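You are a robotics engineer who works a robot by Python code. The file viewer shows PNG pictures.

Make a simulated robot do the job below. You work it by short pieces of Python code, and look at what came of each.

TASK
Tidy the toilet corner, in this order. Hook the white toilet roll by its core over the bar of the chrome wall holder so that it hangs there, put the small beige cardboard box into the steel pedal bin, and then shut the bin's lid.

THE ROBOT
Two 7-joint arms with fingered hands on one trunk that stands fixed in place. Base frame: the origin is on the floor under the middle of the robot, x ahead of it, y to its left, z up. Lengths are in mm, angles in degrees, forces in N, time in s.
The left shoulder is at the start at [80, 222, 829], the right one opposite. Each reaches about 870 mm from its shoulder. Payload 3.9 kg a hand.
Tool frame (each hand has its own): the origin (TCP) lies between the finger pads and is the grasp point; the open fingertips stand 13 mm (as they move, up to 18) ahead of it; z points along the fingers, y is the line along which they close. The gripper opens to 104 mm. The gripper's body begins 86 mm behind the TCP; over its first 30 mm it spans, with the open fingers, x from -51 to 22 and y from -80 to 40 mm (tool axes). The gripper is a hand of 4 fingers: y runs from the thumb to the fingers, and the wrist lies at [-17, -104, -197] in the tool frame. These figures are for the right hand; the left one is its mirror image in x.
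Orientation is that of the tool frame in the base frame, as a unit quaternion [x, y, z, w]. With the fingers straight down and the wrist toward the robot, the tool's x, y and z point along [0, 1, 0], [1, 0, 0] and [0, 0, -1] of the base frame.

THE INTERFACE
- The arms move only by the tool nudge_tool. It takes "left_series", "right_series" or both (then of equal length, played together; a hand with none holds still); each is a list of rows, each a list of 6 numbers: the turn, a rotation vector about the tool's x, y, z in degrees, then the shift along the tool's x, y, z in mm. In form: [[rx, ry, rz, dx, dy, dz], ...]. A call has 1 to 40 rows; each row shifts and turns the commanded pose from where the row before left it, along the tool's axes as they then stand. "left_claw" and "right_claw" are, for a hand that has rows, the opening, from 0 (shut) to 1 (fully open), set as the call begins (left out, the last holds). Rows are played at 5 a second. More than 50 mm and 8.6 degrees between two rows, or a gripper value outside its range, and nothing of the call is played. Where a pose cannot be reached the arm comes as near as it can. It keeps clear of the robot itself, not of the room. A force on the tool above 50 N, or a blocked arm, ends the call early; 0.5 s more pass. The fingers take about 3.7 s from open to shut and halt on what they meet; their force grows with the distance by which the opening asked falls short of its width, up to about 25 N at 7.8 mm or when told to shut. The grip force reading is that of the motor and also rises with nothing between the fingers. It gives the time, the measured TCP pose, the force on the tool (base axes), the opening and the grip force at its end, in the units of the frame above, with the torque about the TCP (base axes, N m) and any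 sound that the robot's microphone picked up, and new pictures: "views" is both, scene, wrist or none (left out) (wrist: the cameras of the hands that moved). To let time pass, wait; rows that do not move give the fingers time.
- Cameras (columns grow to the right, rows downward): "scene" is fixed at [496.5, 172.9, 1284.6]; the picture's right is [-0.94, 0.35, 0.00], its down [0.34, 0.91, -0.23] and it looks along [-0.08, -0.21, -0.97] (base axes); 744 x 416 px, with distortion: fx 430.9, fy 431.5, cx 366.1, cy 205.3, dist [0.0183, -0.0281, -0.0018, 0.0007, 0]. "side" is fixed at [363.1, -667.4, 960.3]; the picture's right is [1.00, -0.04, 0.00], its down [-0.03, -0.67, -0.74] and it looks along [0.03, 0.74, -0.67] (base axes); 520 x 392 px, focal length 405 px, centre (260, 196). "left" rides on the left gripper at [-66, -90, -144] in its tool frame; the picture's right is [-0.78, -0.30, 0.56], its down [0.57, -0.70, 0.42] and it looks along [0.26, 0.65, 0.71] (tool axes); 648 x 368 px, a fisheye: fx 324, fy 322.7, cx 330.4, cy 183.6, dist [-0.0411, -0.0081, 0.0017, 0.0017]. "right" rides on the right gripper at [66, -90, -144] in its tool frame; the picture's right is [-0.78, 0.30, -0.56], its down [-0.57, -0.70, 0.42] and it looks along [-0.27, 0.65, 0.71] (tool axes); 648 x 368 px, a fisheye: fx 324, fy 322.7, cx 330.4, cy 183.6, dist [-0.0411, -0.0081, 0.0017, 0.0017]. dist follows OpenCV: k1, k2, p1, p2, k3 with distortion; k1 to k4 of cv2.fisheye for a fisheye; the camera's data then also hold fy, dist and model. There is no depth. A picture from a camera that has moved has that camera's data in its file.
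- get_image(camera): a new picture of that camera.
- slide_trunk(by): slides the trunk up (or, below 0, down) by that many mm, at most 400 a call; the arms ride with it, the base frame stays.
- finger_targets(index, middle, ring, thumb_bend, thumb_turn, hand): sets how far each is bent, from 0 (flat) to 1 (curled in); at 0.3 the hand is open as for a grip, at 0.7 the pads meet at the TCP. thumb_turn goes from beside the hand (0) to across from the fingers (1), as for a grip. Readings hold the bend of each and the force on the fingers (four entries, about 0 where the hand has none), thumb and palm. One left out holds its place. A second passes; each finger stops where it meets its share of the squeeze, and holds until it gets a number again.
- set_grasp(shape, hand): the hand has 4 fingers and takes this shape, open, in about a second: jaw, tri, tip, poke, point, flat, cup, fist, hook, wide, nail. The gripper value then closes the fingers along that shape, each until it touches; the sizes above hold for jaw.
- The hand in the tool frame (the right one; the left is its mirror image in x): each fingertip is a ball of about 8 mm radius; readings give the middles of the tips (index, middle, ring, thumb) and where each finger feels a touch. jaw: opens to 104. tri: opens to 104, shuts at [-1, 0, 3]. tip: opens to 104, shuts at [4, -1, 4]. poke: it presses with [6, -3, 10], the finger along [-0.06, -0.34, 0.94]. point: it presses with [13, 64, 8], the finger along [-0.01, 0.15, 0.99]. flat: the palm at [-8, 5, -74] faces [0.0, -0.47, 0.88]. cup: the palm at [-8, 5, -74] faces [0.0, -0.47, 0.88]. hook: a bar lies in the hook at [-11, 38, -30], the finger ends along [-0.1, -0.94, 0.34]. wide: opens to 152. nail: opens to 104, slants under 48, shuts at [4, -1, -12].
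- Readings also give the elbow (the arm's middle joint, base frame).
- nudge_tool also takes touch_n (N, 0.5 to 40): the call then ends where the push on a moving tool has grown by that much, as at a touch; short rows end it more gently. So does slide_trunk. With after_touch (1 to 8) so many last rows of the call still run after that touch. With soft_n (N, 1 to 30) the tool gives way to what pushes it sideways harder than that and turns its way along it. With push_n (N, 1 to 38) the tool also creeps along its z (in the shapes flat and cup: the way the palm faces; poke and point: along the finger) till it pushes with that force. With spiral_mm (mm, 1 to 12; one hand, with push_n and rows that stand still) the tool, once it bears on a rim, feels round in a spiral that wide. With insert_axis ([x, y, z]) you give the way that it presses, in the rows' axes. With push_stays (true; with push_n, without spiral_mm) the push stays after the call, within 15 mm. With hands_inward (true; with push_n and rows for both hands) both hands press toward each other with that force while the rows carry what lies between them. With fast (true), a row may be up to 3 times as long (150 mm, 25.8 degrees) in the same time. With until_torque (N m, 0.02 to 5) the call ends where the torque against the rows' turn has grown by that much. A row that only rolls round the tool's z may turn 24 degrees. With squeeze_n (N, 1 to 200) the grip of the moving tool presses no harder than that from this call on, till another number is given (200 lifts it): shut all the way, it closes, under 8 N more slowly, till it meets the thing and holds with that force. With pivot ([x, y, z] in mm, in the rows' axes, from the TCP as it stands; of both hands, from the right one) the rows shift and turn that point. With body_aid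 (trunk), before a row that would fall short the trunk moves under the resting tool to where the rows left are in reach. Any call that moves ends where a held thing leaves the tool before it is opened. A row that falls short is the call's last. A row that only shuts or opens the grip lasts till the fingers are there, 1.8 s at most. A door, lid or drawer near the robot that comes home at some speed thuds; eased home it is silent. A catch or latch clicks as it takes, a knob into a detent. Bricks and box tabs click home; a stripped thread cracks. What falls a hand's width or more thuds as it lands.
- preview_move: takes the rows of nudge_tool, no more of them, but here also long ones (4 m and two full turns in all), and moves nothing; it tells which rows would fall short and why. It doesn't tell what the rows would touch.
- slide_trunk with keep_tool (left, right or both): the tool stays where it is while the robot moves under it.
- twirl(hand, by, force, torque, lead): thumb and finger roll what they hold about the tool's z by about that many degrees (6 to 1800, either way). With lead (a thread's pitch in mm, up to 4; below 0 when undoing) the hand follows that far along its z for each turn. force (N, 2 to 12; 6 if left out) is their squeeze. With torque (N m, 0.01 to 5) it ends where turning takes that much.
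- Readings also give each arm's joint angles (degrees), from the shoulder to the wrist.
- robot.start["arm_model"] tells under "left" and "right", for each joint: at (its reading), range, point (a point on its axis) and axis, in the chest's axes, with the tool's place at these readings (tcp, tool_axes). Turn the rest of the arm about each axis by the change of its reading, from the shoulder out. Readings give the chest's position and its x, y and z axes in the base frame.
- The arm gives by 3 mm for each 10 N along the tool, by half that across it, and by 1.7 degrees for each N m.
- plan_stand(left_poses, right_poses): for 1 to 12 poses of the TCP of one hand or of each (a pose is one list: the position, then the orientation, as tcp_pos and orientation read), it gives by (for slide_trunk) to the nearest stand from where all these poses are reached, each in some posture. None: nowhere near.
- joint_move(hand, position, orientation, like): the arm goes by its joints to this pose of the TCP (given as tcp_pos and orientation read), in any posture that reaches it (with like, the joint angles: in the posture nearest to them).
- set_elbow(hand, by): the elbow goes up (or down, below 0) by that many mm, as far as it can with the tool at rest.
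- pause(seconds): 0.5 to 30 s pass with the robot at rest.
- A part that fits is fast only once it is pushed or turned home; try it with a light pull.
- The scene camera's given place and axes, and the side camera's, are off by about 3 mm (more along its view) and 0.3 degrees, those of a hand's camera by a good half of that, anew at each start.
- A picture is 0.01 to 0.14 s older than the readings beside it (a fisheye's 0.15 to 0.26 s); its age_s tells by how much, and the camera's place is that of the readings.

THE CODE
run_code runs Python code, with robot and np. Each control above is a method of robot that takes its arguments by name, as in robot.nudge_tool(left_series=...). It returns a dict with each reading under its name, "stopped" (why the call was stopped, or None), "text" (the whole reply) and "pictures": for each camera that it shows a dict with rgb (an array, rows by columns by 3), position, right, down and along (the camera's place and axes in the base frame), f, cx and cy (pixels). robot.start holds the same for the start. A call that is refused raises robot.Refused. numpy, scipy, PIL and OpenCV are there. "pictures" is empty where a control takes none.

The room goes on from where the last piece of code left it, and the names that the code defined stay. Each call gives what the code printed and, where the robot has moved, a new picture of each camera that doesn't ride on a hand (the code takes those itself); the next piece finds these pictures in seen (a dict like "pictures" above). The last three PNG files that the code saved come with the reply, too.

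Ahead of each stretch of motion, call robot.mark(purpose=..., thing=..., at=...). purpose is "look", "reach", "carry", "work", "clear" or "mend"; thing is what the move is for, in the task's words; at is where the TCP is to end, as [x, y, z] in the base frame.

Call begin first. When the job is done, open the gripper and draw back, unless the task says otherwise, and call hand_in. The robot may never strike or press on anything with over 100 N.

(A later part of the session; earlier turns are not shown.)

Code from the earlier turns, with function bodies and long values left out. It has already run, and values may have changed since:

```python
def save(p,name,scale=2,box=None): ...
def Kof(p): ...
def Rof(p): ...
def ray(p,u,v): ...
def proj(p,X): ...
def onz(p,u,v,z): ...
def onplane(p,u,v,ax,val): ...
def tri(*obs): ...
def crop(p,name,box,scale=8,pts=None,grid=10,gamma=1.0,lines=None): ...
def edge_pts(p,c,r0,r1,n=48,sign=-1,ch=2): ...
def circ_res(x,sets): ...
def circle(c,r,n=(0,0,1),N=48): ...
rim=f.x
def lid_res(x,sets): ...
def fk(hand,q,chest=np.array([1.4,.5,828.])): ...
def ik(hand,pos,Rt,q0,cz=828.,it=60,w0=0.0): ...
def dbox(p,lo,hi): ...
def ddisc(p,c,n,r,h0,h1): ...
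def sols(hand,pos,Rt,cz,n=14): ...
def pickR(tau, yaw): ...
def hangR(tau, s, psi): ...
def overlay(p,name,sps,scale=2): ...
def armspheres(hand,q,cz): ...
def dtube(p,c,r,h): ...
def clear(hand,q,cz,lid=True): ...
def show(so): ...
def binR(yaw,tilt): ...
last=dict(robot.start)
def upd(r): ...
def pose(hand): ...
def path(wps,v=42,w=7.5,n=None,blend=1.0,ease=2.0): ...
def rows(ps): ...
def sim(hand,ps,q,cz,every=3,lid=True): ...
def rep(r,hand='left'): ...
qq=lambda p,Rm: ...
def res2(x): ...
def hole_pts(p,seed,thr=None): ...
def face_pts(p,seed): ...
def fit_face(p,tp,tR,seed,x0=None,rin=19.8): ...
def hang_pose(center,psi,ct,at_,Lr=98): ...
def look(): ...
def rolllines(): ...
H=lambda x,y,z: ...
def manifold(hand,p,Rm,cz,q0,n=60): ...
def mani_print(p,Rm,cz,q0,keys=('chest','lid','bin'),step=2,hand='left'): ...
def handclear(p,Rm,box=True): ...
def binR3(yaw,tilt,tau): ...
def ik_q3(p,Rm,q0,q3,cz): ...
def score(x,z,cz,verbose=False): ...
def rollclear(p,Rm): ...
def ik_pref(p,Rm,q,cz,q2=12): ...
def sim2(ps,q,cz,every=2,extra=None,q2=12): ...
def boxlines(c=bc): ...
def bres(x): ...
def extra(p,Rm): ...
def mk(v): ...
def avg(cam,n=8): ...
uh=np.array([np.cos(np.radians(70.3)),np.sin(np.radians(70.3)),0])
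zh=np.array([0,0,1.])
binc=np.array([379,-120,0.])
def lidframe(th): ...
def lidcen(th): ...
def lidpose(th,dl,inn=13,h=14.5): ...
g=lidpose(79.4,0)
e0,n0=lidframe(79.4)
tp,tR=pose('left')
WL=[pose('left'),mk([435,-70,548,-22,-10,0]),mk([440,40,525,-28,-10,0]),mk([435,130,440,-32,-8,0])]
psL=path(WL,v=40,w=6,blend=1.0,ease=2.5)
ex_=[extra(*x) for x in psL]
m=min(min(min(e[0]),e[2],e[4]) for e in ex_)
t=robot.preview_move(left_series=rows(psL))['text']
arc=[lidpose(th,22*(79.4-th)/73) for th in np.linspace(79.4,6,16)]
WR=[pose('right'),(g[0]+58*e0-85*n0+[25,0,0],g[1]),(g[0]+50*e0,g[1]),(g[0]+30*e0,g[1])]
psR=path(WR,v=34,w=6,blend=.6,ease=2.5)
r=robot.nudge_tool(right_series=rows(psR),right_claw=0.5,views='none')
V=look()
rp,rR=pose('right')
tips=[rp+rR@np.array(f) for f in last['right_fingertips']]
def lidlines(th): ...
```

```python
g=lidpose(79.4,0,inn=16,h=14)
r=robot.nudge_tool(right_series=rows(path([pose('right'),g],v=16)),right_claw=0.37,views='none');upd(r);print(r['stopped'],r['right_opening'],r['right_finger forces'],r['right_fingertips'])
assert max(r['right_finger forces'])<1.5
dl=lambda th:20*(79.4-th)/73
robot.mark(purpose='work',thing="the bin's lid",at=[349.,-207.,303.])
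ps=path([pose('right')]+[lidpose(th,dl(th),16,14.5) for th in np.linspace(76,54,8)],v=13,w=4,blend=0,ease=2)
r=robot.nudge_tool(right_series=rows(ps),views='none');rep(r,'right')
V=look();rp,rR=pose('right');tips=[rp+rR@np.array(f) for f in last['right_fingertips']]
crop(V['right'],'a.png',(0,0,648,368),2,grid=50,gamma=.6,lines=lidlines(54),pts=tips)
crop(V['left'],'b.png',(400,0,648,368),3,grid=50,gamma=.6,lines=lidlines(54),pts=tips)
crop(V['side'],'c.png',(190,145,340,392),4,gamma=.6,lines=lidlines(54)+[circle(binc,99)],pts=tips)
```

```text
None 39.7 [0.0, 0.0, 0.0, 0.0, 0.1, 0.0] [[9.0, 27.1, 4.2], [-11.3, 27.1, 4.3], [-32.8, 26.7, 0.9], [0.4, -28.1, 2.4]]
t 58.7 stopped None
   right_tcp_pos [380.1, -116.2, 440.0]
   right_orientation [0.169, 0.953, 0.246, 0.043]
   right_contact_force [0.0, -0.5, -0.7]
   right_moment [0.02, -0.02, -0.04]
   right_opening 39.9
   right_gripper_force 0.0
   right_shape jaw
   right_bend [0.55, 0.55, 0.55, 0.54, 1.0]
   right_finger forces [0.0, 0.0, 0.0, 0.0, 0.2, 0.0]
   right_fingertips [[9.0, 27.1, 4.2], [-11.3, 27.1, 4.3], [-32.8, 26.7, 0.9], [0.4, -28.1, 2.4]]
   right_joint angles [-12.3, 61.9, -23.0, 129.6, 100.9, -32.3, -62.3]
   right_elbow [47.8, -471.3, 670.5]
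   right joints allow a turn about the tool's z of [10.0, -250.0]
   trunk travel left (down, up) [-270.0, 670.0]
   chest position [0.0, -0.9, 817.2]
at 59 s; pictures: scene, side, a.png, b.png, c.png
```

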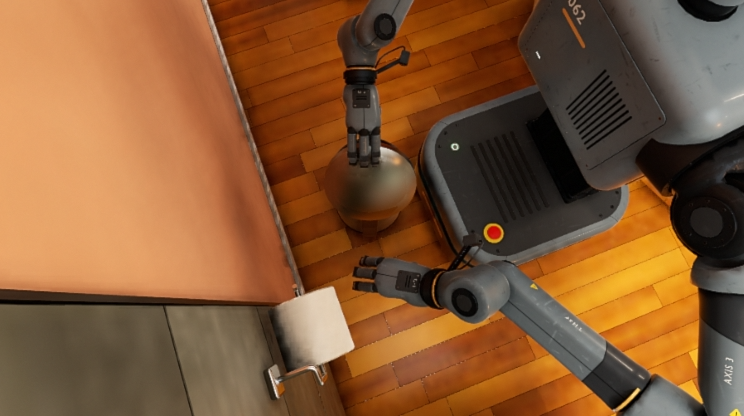

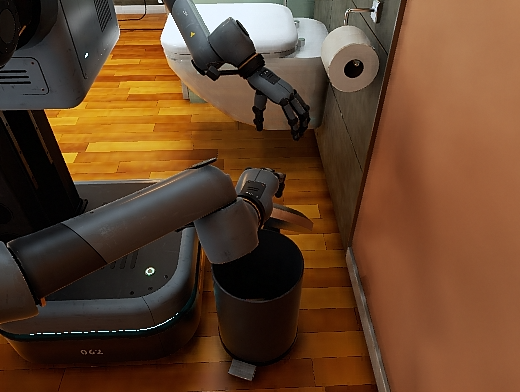

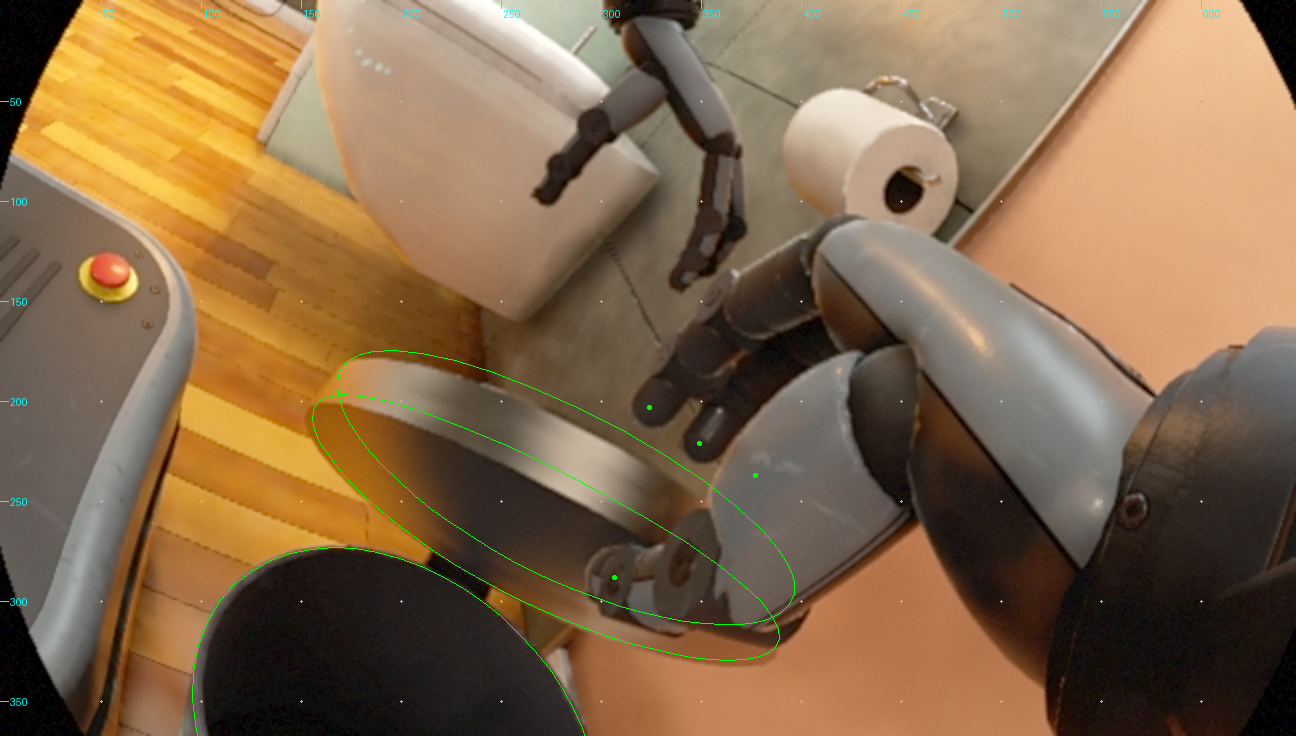

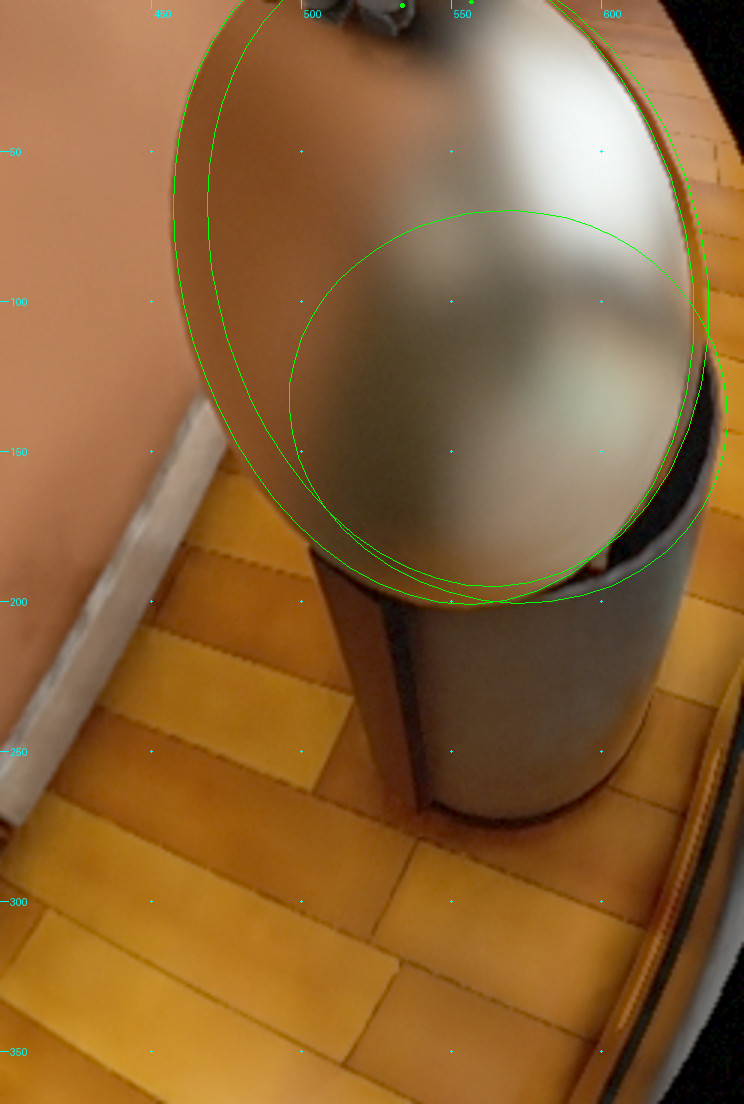

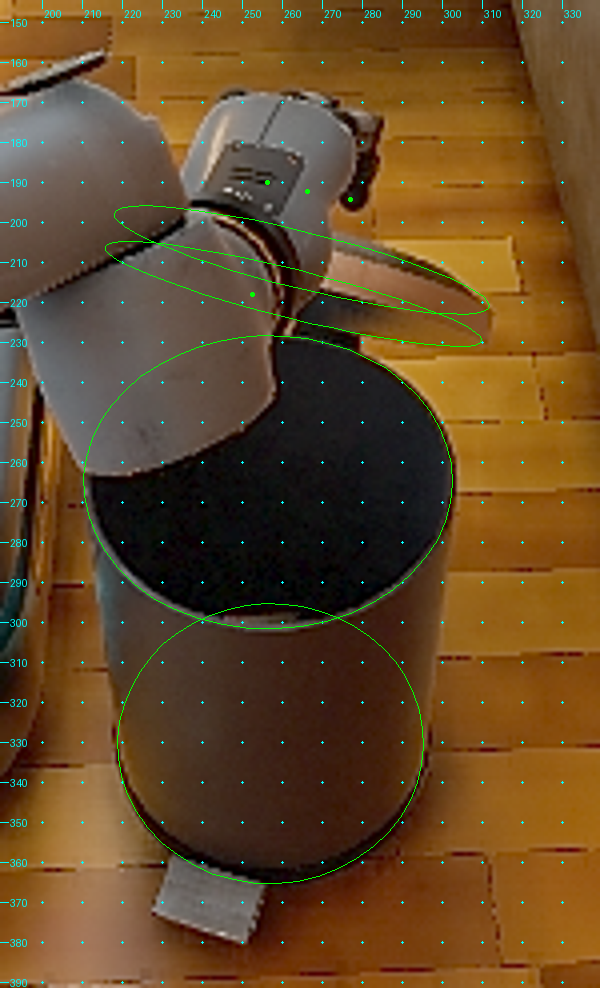

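```python
thT=np.array(last['right_fingertips'][3])
def by_thumb(X,pitch):
    e2,n2=lidframe(pitch);Rm=np.c_[np.cross(n2,-e2),n2,-e2];return X-Rm@thT,Rm
def thumb_at(th,inn): 
    e,n=lidframe(th);return lidcen(th)+(99.5-inn)*e-8*n
X=tips[3];print('thumb now',(X-binc)@uh,X[2],(thumb_at(52.7,15)-binc)@uh,thumb_at(52.7,15)[2])
ths=[51.5,48.5,44.5,40,35.5,31,26.5,22,18,14.5,11.5,9,7.3,6.4]
ps=[pose('right')]+[by_thumb(thumb_at(th,np.interp(th,[6.4,15,53],[9,13,15])),th+np.interp(th,[6.4,52.7],[25,8.3])) for th in ths]
ps+=[by_thumb(binc+u*uh+z*zh,31) for u,z in((-93,286),(-97,285),(-100.5,283.8),(-103.5,282.3),(-106.5,280.3),(-109.5,278),(-113,276))]
t=robot.preview_move(right_series=rows(ps))['text'];print(t);assert t.startswith('every row')
sim('right',ps,last['right_joint angles'],817,4,lid=False)
r=robot.nudge_tool(right_series=rows(ps),views='none');rep(r,'right');print(r['text'][-300:])
V=look();rp,rR=pose('right');tips=[rp+rR@np.array(f) for f in last['right_fingertips']];print([((x-binc)@uh,x[2]) for x in tips])
crop(V['right'],'a.png',(0,0,648,368),2,grid=50,gamma=.6)
crop(V['left'],'b.png',(400,0,648,368),3,grid=50,gamma=.6,lines=lidlines(0))
crop(V['side'],'c.png',(190,145,340,392),4,gamma=.6,lines=lidlines(0)+[circle(binc,99)])
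```

```text
thumb now -19.47905104798936 424.3045063980343 -17.249095841352645 423.7734413347087
every row is in reach
right fingertips at the last pose, as now bent (base frame): [[343.0, -195.0, 321.0], [362.0, -201.0, 321.0], [381.0, -211.0, 323.0], [342.0, -225.0, 275.0]]
0 [ 380. -116.  440.] [-13.  62. -23. 130. 101. -32. -62.]  [  47. -473.  672.] [('chest', 185), ('bin', 217)]
4 [ 371. -145.  412.] [-20.  53. -14. 119. 119. -45. -87.]  [  11. -446.  641.] [('chest', 169), ('bin', 177)]
8 [ 359. -176.  362.] [ -19.   40.   -9.   97.  131.  -64. -108.]  [   5. -405.  600.] [('bin', 118), ('chest', 144)]
12 [ 354. -191.  321.] [ -13.   33.   -8.   77.  135.  -79. -119.]  [  33. -377.  573.] [('bin', 76), ('chest', 128)]
16 [ 351. -200.  310.] [ -10.   32.   -7.   70.  136.  -84. -122.]  [  45. -371.  569.] [('bin', 70), ('chest', 125)]
20 [ 347. -212.  303.] [ -10.   32.   -7.   66.  136.  -86. -123.]  [  51. -372.  569.] [('bin', 72), ('chest', 125)]
21 [ 345. -215.  301.] [  -9.   32.   -6.   65.  136.  -87. -123.]  [  52. -372.  569.] [('bin', 72), ('chest', 125)]
t 63.4 stopped None
   right_tcp_pos [346.6, -214.1, 298.8]
   right_orientation [0.15, 0.858, 0.484, 0.084]
   right_contact_force [-0.1, -0.1, -0.4]
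   right_moment [0.02, -0.04, -0.01]
   right_opening 40.1
   right_gripper_force 0.0
   right_shape jaw
   right_bend [0.55, 0.55, 0.55, 0.54, 1.0]
   right_finger forces [0.0, 0.0, 0.1, 0.1, 0.1, 0.0]
   right_fingertips [[9.0, 27.1, 4.2], [-11.3, 27.1, 4.3], [-32.8, 26.7, 0.9], [0.7, -28.8, 3.3]]
   right_joint angles [-8.9, 30.7, -5.3, 65.0, 134.4, -87.1, -122.9]
   right_elbow [49.9, -369.1, 566.5]
   right joints allow a turn about the tool's z of [130.0, -70.0]
   trunk travel left (down, up) [-270.0, 670.0]
   chest position [0.0, -0.9, 817.4]
   heard thud
.7, -5.3, 65.0, 134.4, -87.1, -122.9]
right_elbow: [49.9, -369.1, 566.5]
right joints allow a turn about the tool's z of: [130.0, -70.0]
trunk travel left (down, up): [-270.0, 670.0]
chest position: [0.0, -0.9, 817.4]
chest axes: [[1.0, 0.0, -0.0001], [0.0, 1.0, 0.0], [0.0001, 0.0, 1.0]]
heard: thud
[(np.float64(-81.88399306899923), np.float64(319.827792667024)), (np.float64(-81.83346697433757), np.float64(319.7546189108539)), (np.float64(-84.98713416377942), np.float64(321.1486475675416)), (np.float64(-111.58906891323213), np.float64(272.4474179380305))]
at 63 s; pictures: scene, side, a.png, b.png, c.png
```

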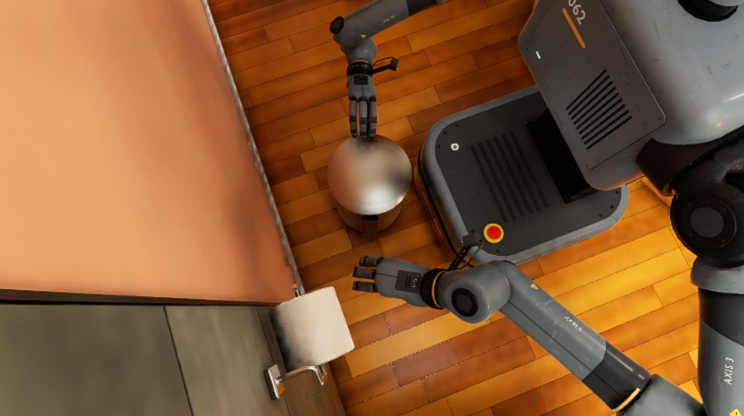

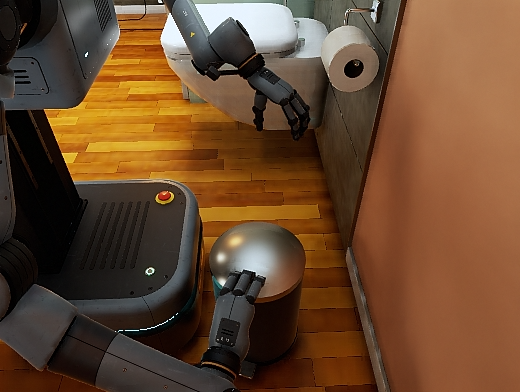

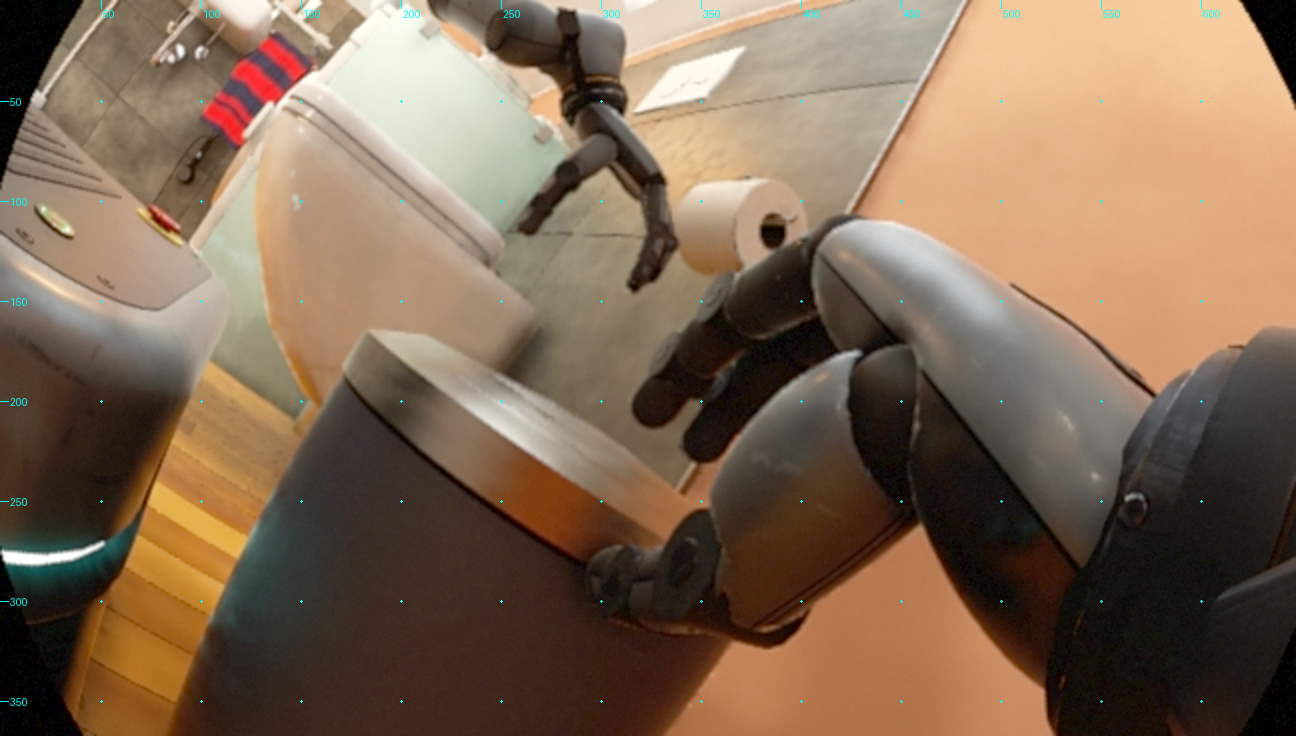

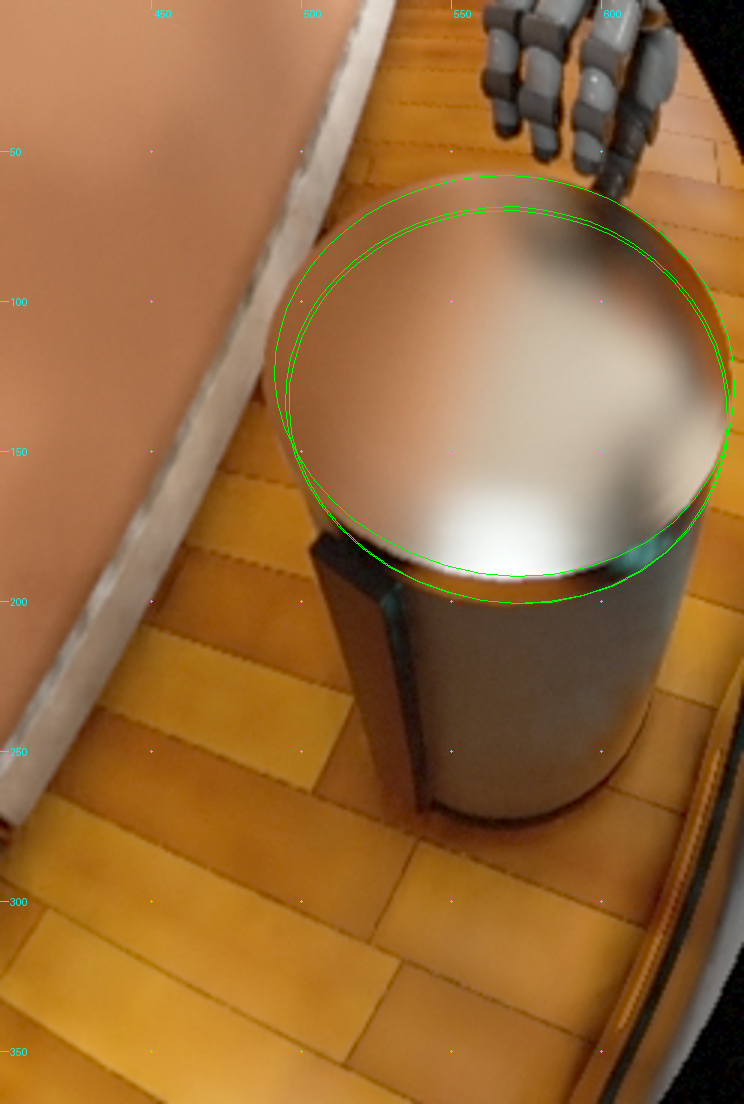

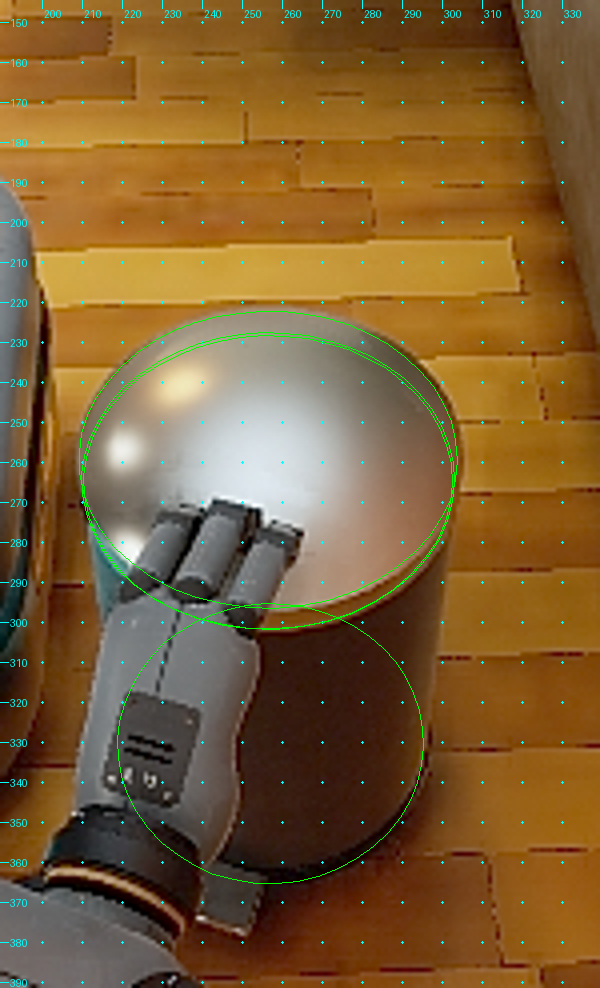

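```python
rp,rR=pose('right');e2,n2=lidframe(45);Rend=np.c_[np.cross(n2,-e2),n2,-e2]
end=rp-85*uh+[15,0,95]
ps=path([(rp,rR),(rp-35*uh+[0,0,22],rR),(end,Rend)],v=22,w=5,blend=.8,ease=2)
t=robot.preview_move(right_series=rows(ps))['text'];print(t);assert t.startswith('every row')
robot.mark(purpose='clear',thing="the bin's lid",at=[float(x) for x in end.round()])
r=robot.nudge_tool(right_series=rows(ps),right_claw=1.0,views='none');rep(r,'both')
V=look()
crop(V['right'],'a.png',(0,0,648,368),2,grid=0,gamma=.7)
crop(V['scene'],'b.png',(230,100,480,416),3,grid=0,gamma=.8,lines=lidlines(0)[:1])
crop(V['side'],'c.png',(170,0,420,392),3,grid=0,gamma=.7,lines=[circle(binc,99)])
```

```text
every row is in reach
right fingertips at the last pose, as now bent (base frame): [[331.0, -271.0, 411.0], [350.0, -277.0, 411.0], [369.0, -286.0, 413.0], [326.0, -312.0, 372.0]]
t 65.3 stopped None
   left_tcp_pos [436.2, 129.4, 441.4]
   left_orientation [0.873, 0.482, 0.035, 0.062]
   left_contact_force [0.4, -0.1, -0.3]
   left_moment [-0.01, 0.0, 0.01]
   left_opening 85.7
   left_gripper_force 0.1
   left_shape wide
   left_bend [0.37, 0.37, 0.38, 0.37, 0.99]
   left_finger forces [0.0, 0.0, 0.0, 0.0, 0.1, 0.1]
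   left_fingertips [[-10.3, 50.4, 4.0], [10.8, 50.2, 4.2], [34.2, 50.2, 0.1], [0.0, -50.5, 3.5]]
   left_joint angles [16.3, 72.6, -62.6, 131.9, 4.2, -38.3, 59.5]
   left_elbow [140.3, 487.5, 717.0]
   right_tcp_pos [332.4, -292.5, 394.7]
   right_orientation [0.156, 0.91, 0.379, 0.066]
   right_contact_force [-0.2, -0.5, -0.5]
   right_moment [0.04, 0.0, -0.02]
   right_opening 103.6
   right_gripper_force 0.1
   right_shape jaw
   right_bend [0.3, 0.3, 0.3, 0.3, 0.98]
   right_finger forces [0.0, 0.1, 0.0, 0.0, 0.0, 0.0]
   right_fingertips [[11.7, 58.3, 2.3], [-10.8, 58.9, 3.7], [-34.2, 59.3, 0.1], [0.9, -59.6, 1.0]]
   right_joint angles [-25.4, 50.3, 2.9, 94.5, 138.5, -74.7, -107.9]
   right_elbow [-15.6, -441.4, 648.5]
   right joints allow a turn about the tool's z of [110.0, -100.0]
   trunk travel left (down, up) [-270.0, 670.0]
   chest position [0.0, -1.0, 816.8]
at 65 s; pictures: scene, side, a.png, b.png, c.png
```

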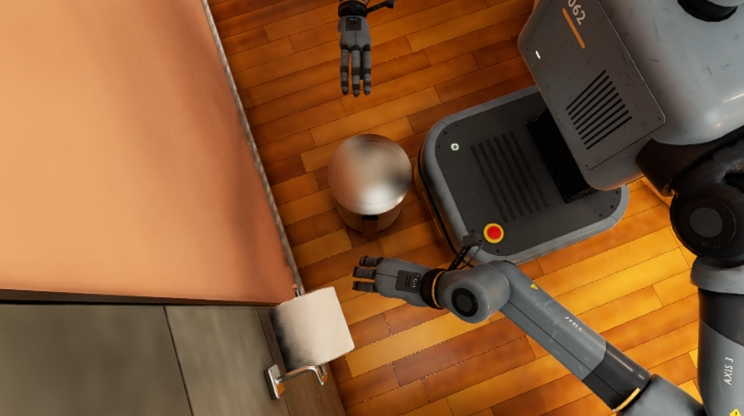

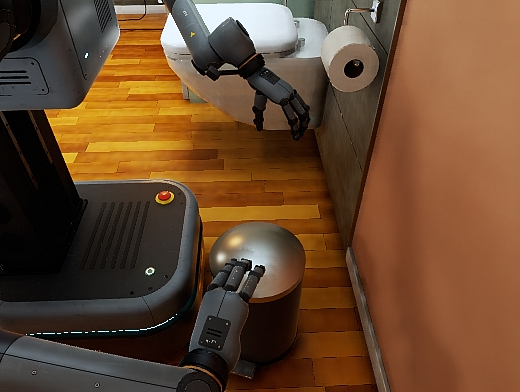

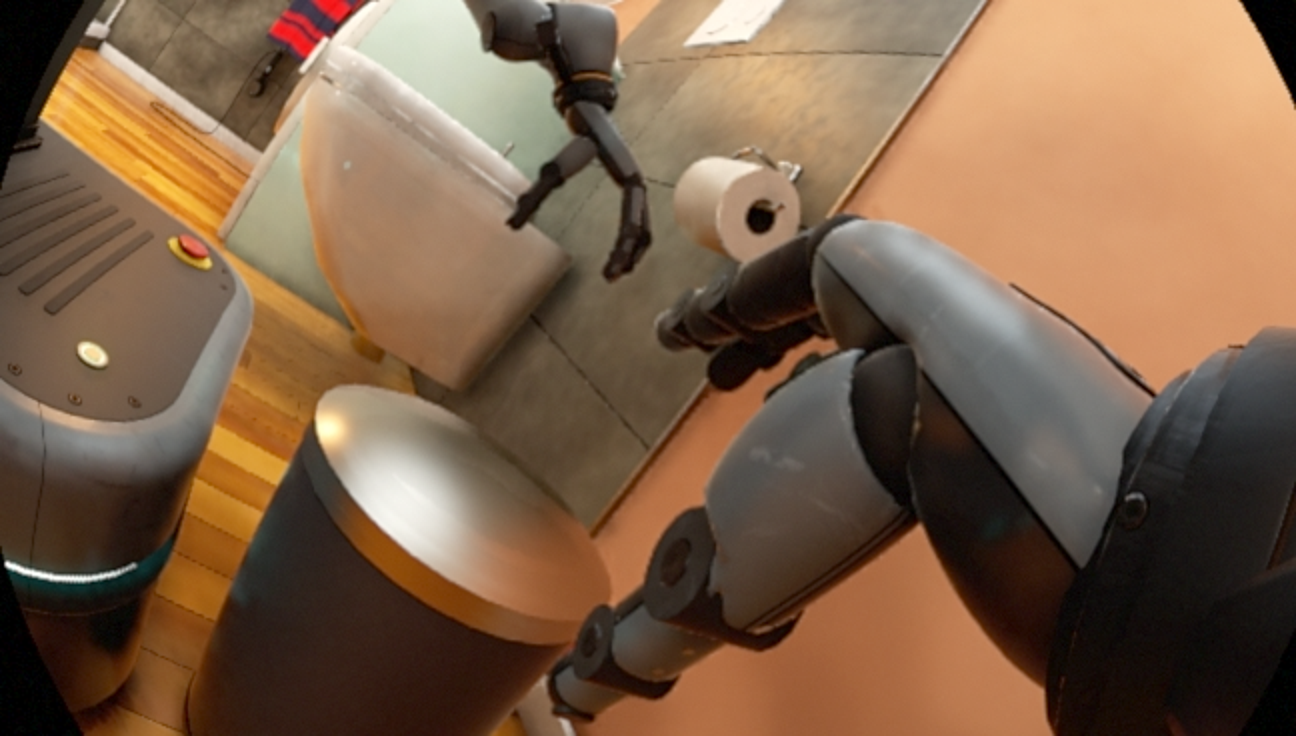

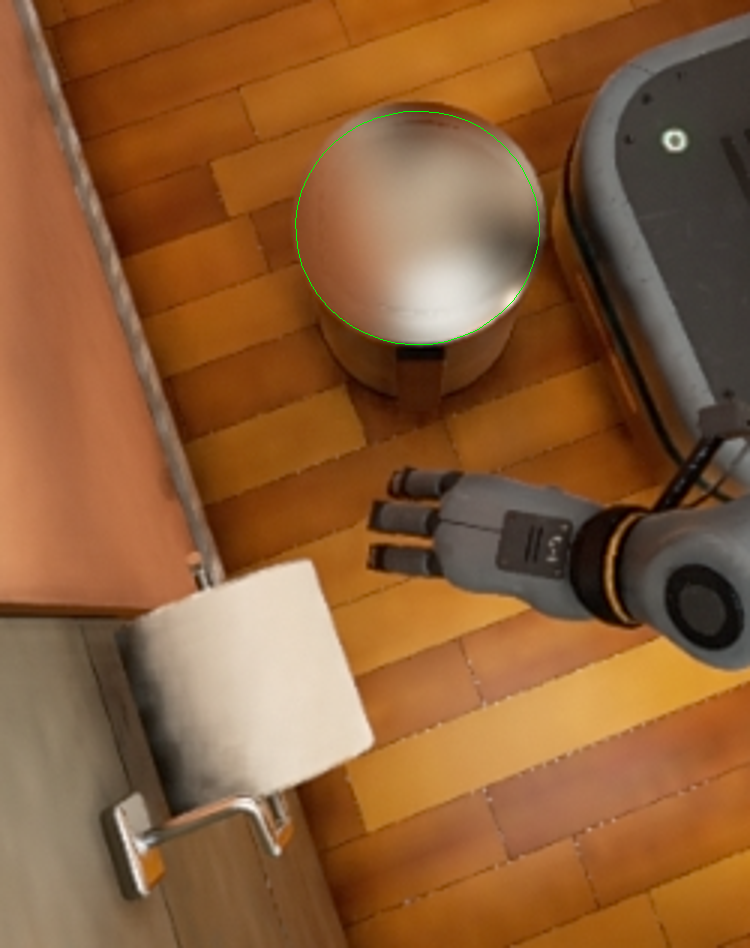

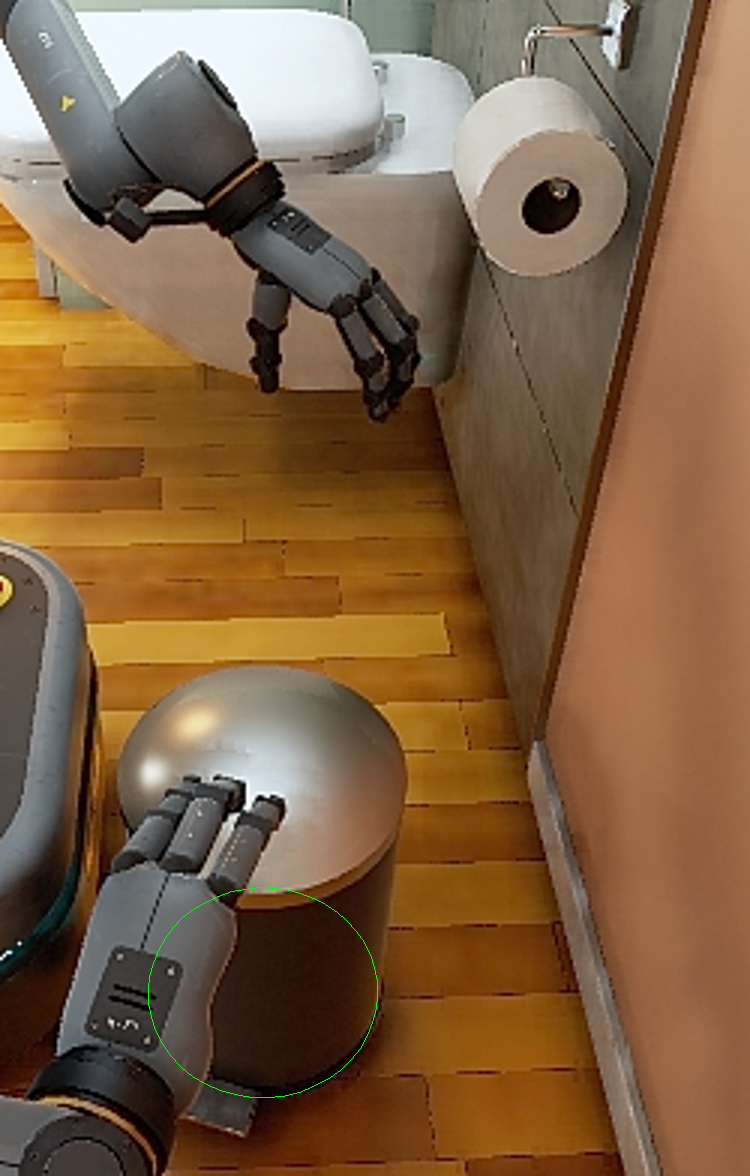

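Request:
hand_in()

```text
Handed in.
```

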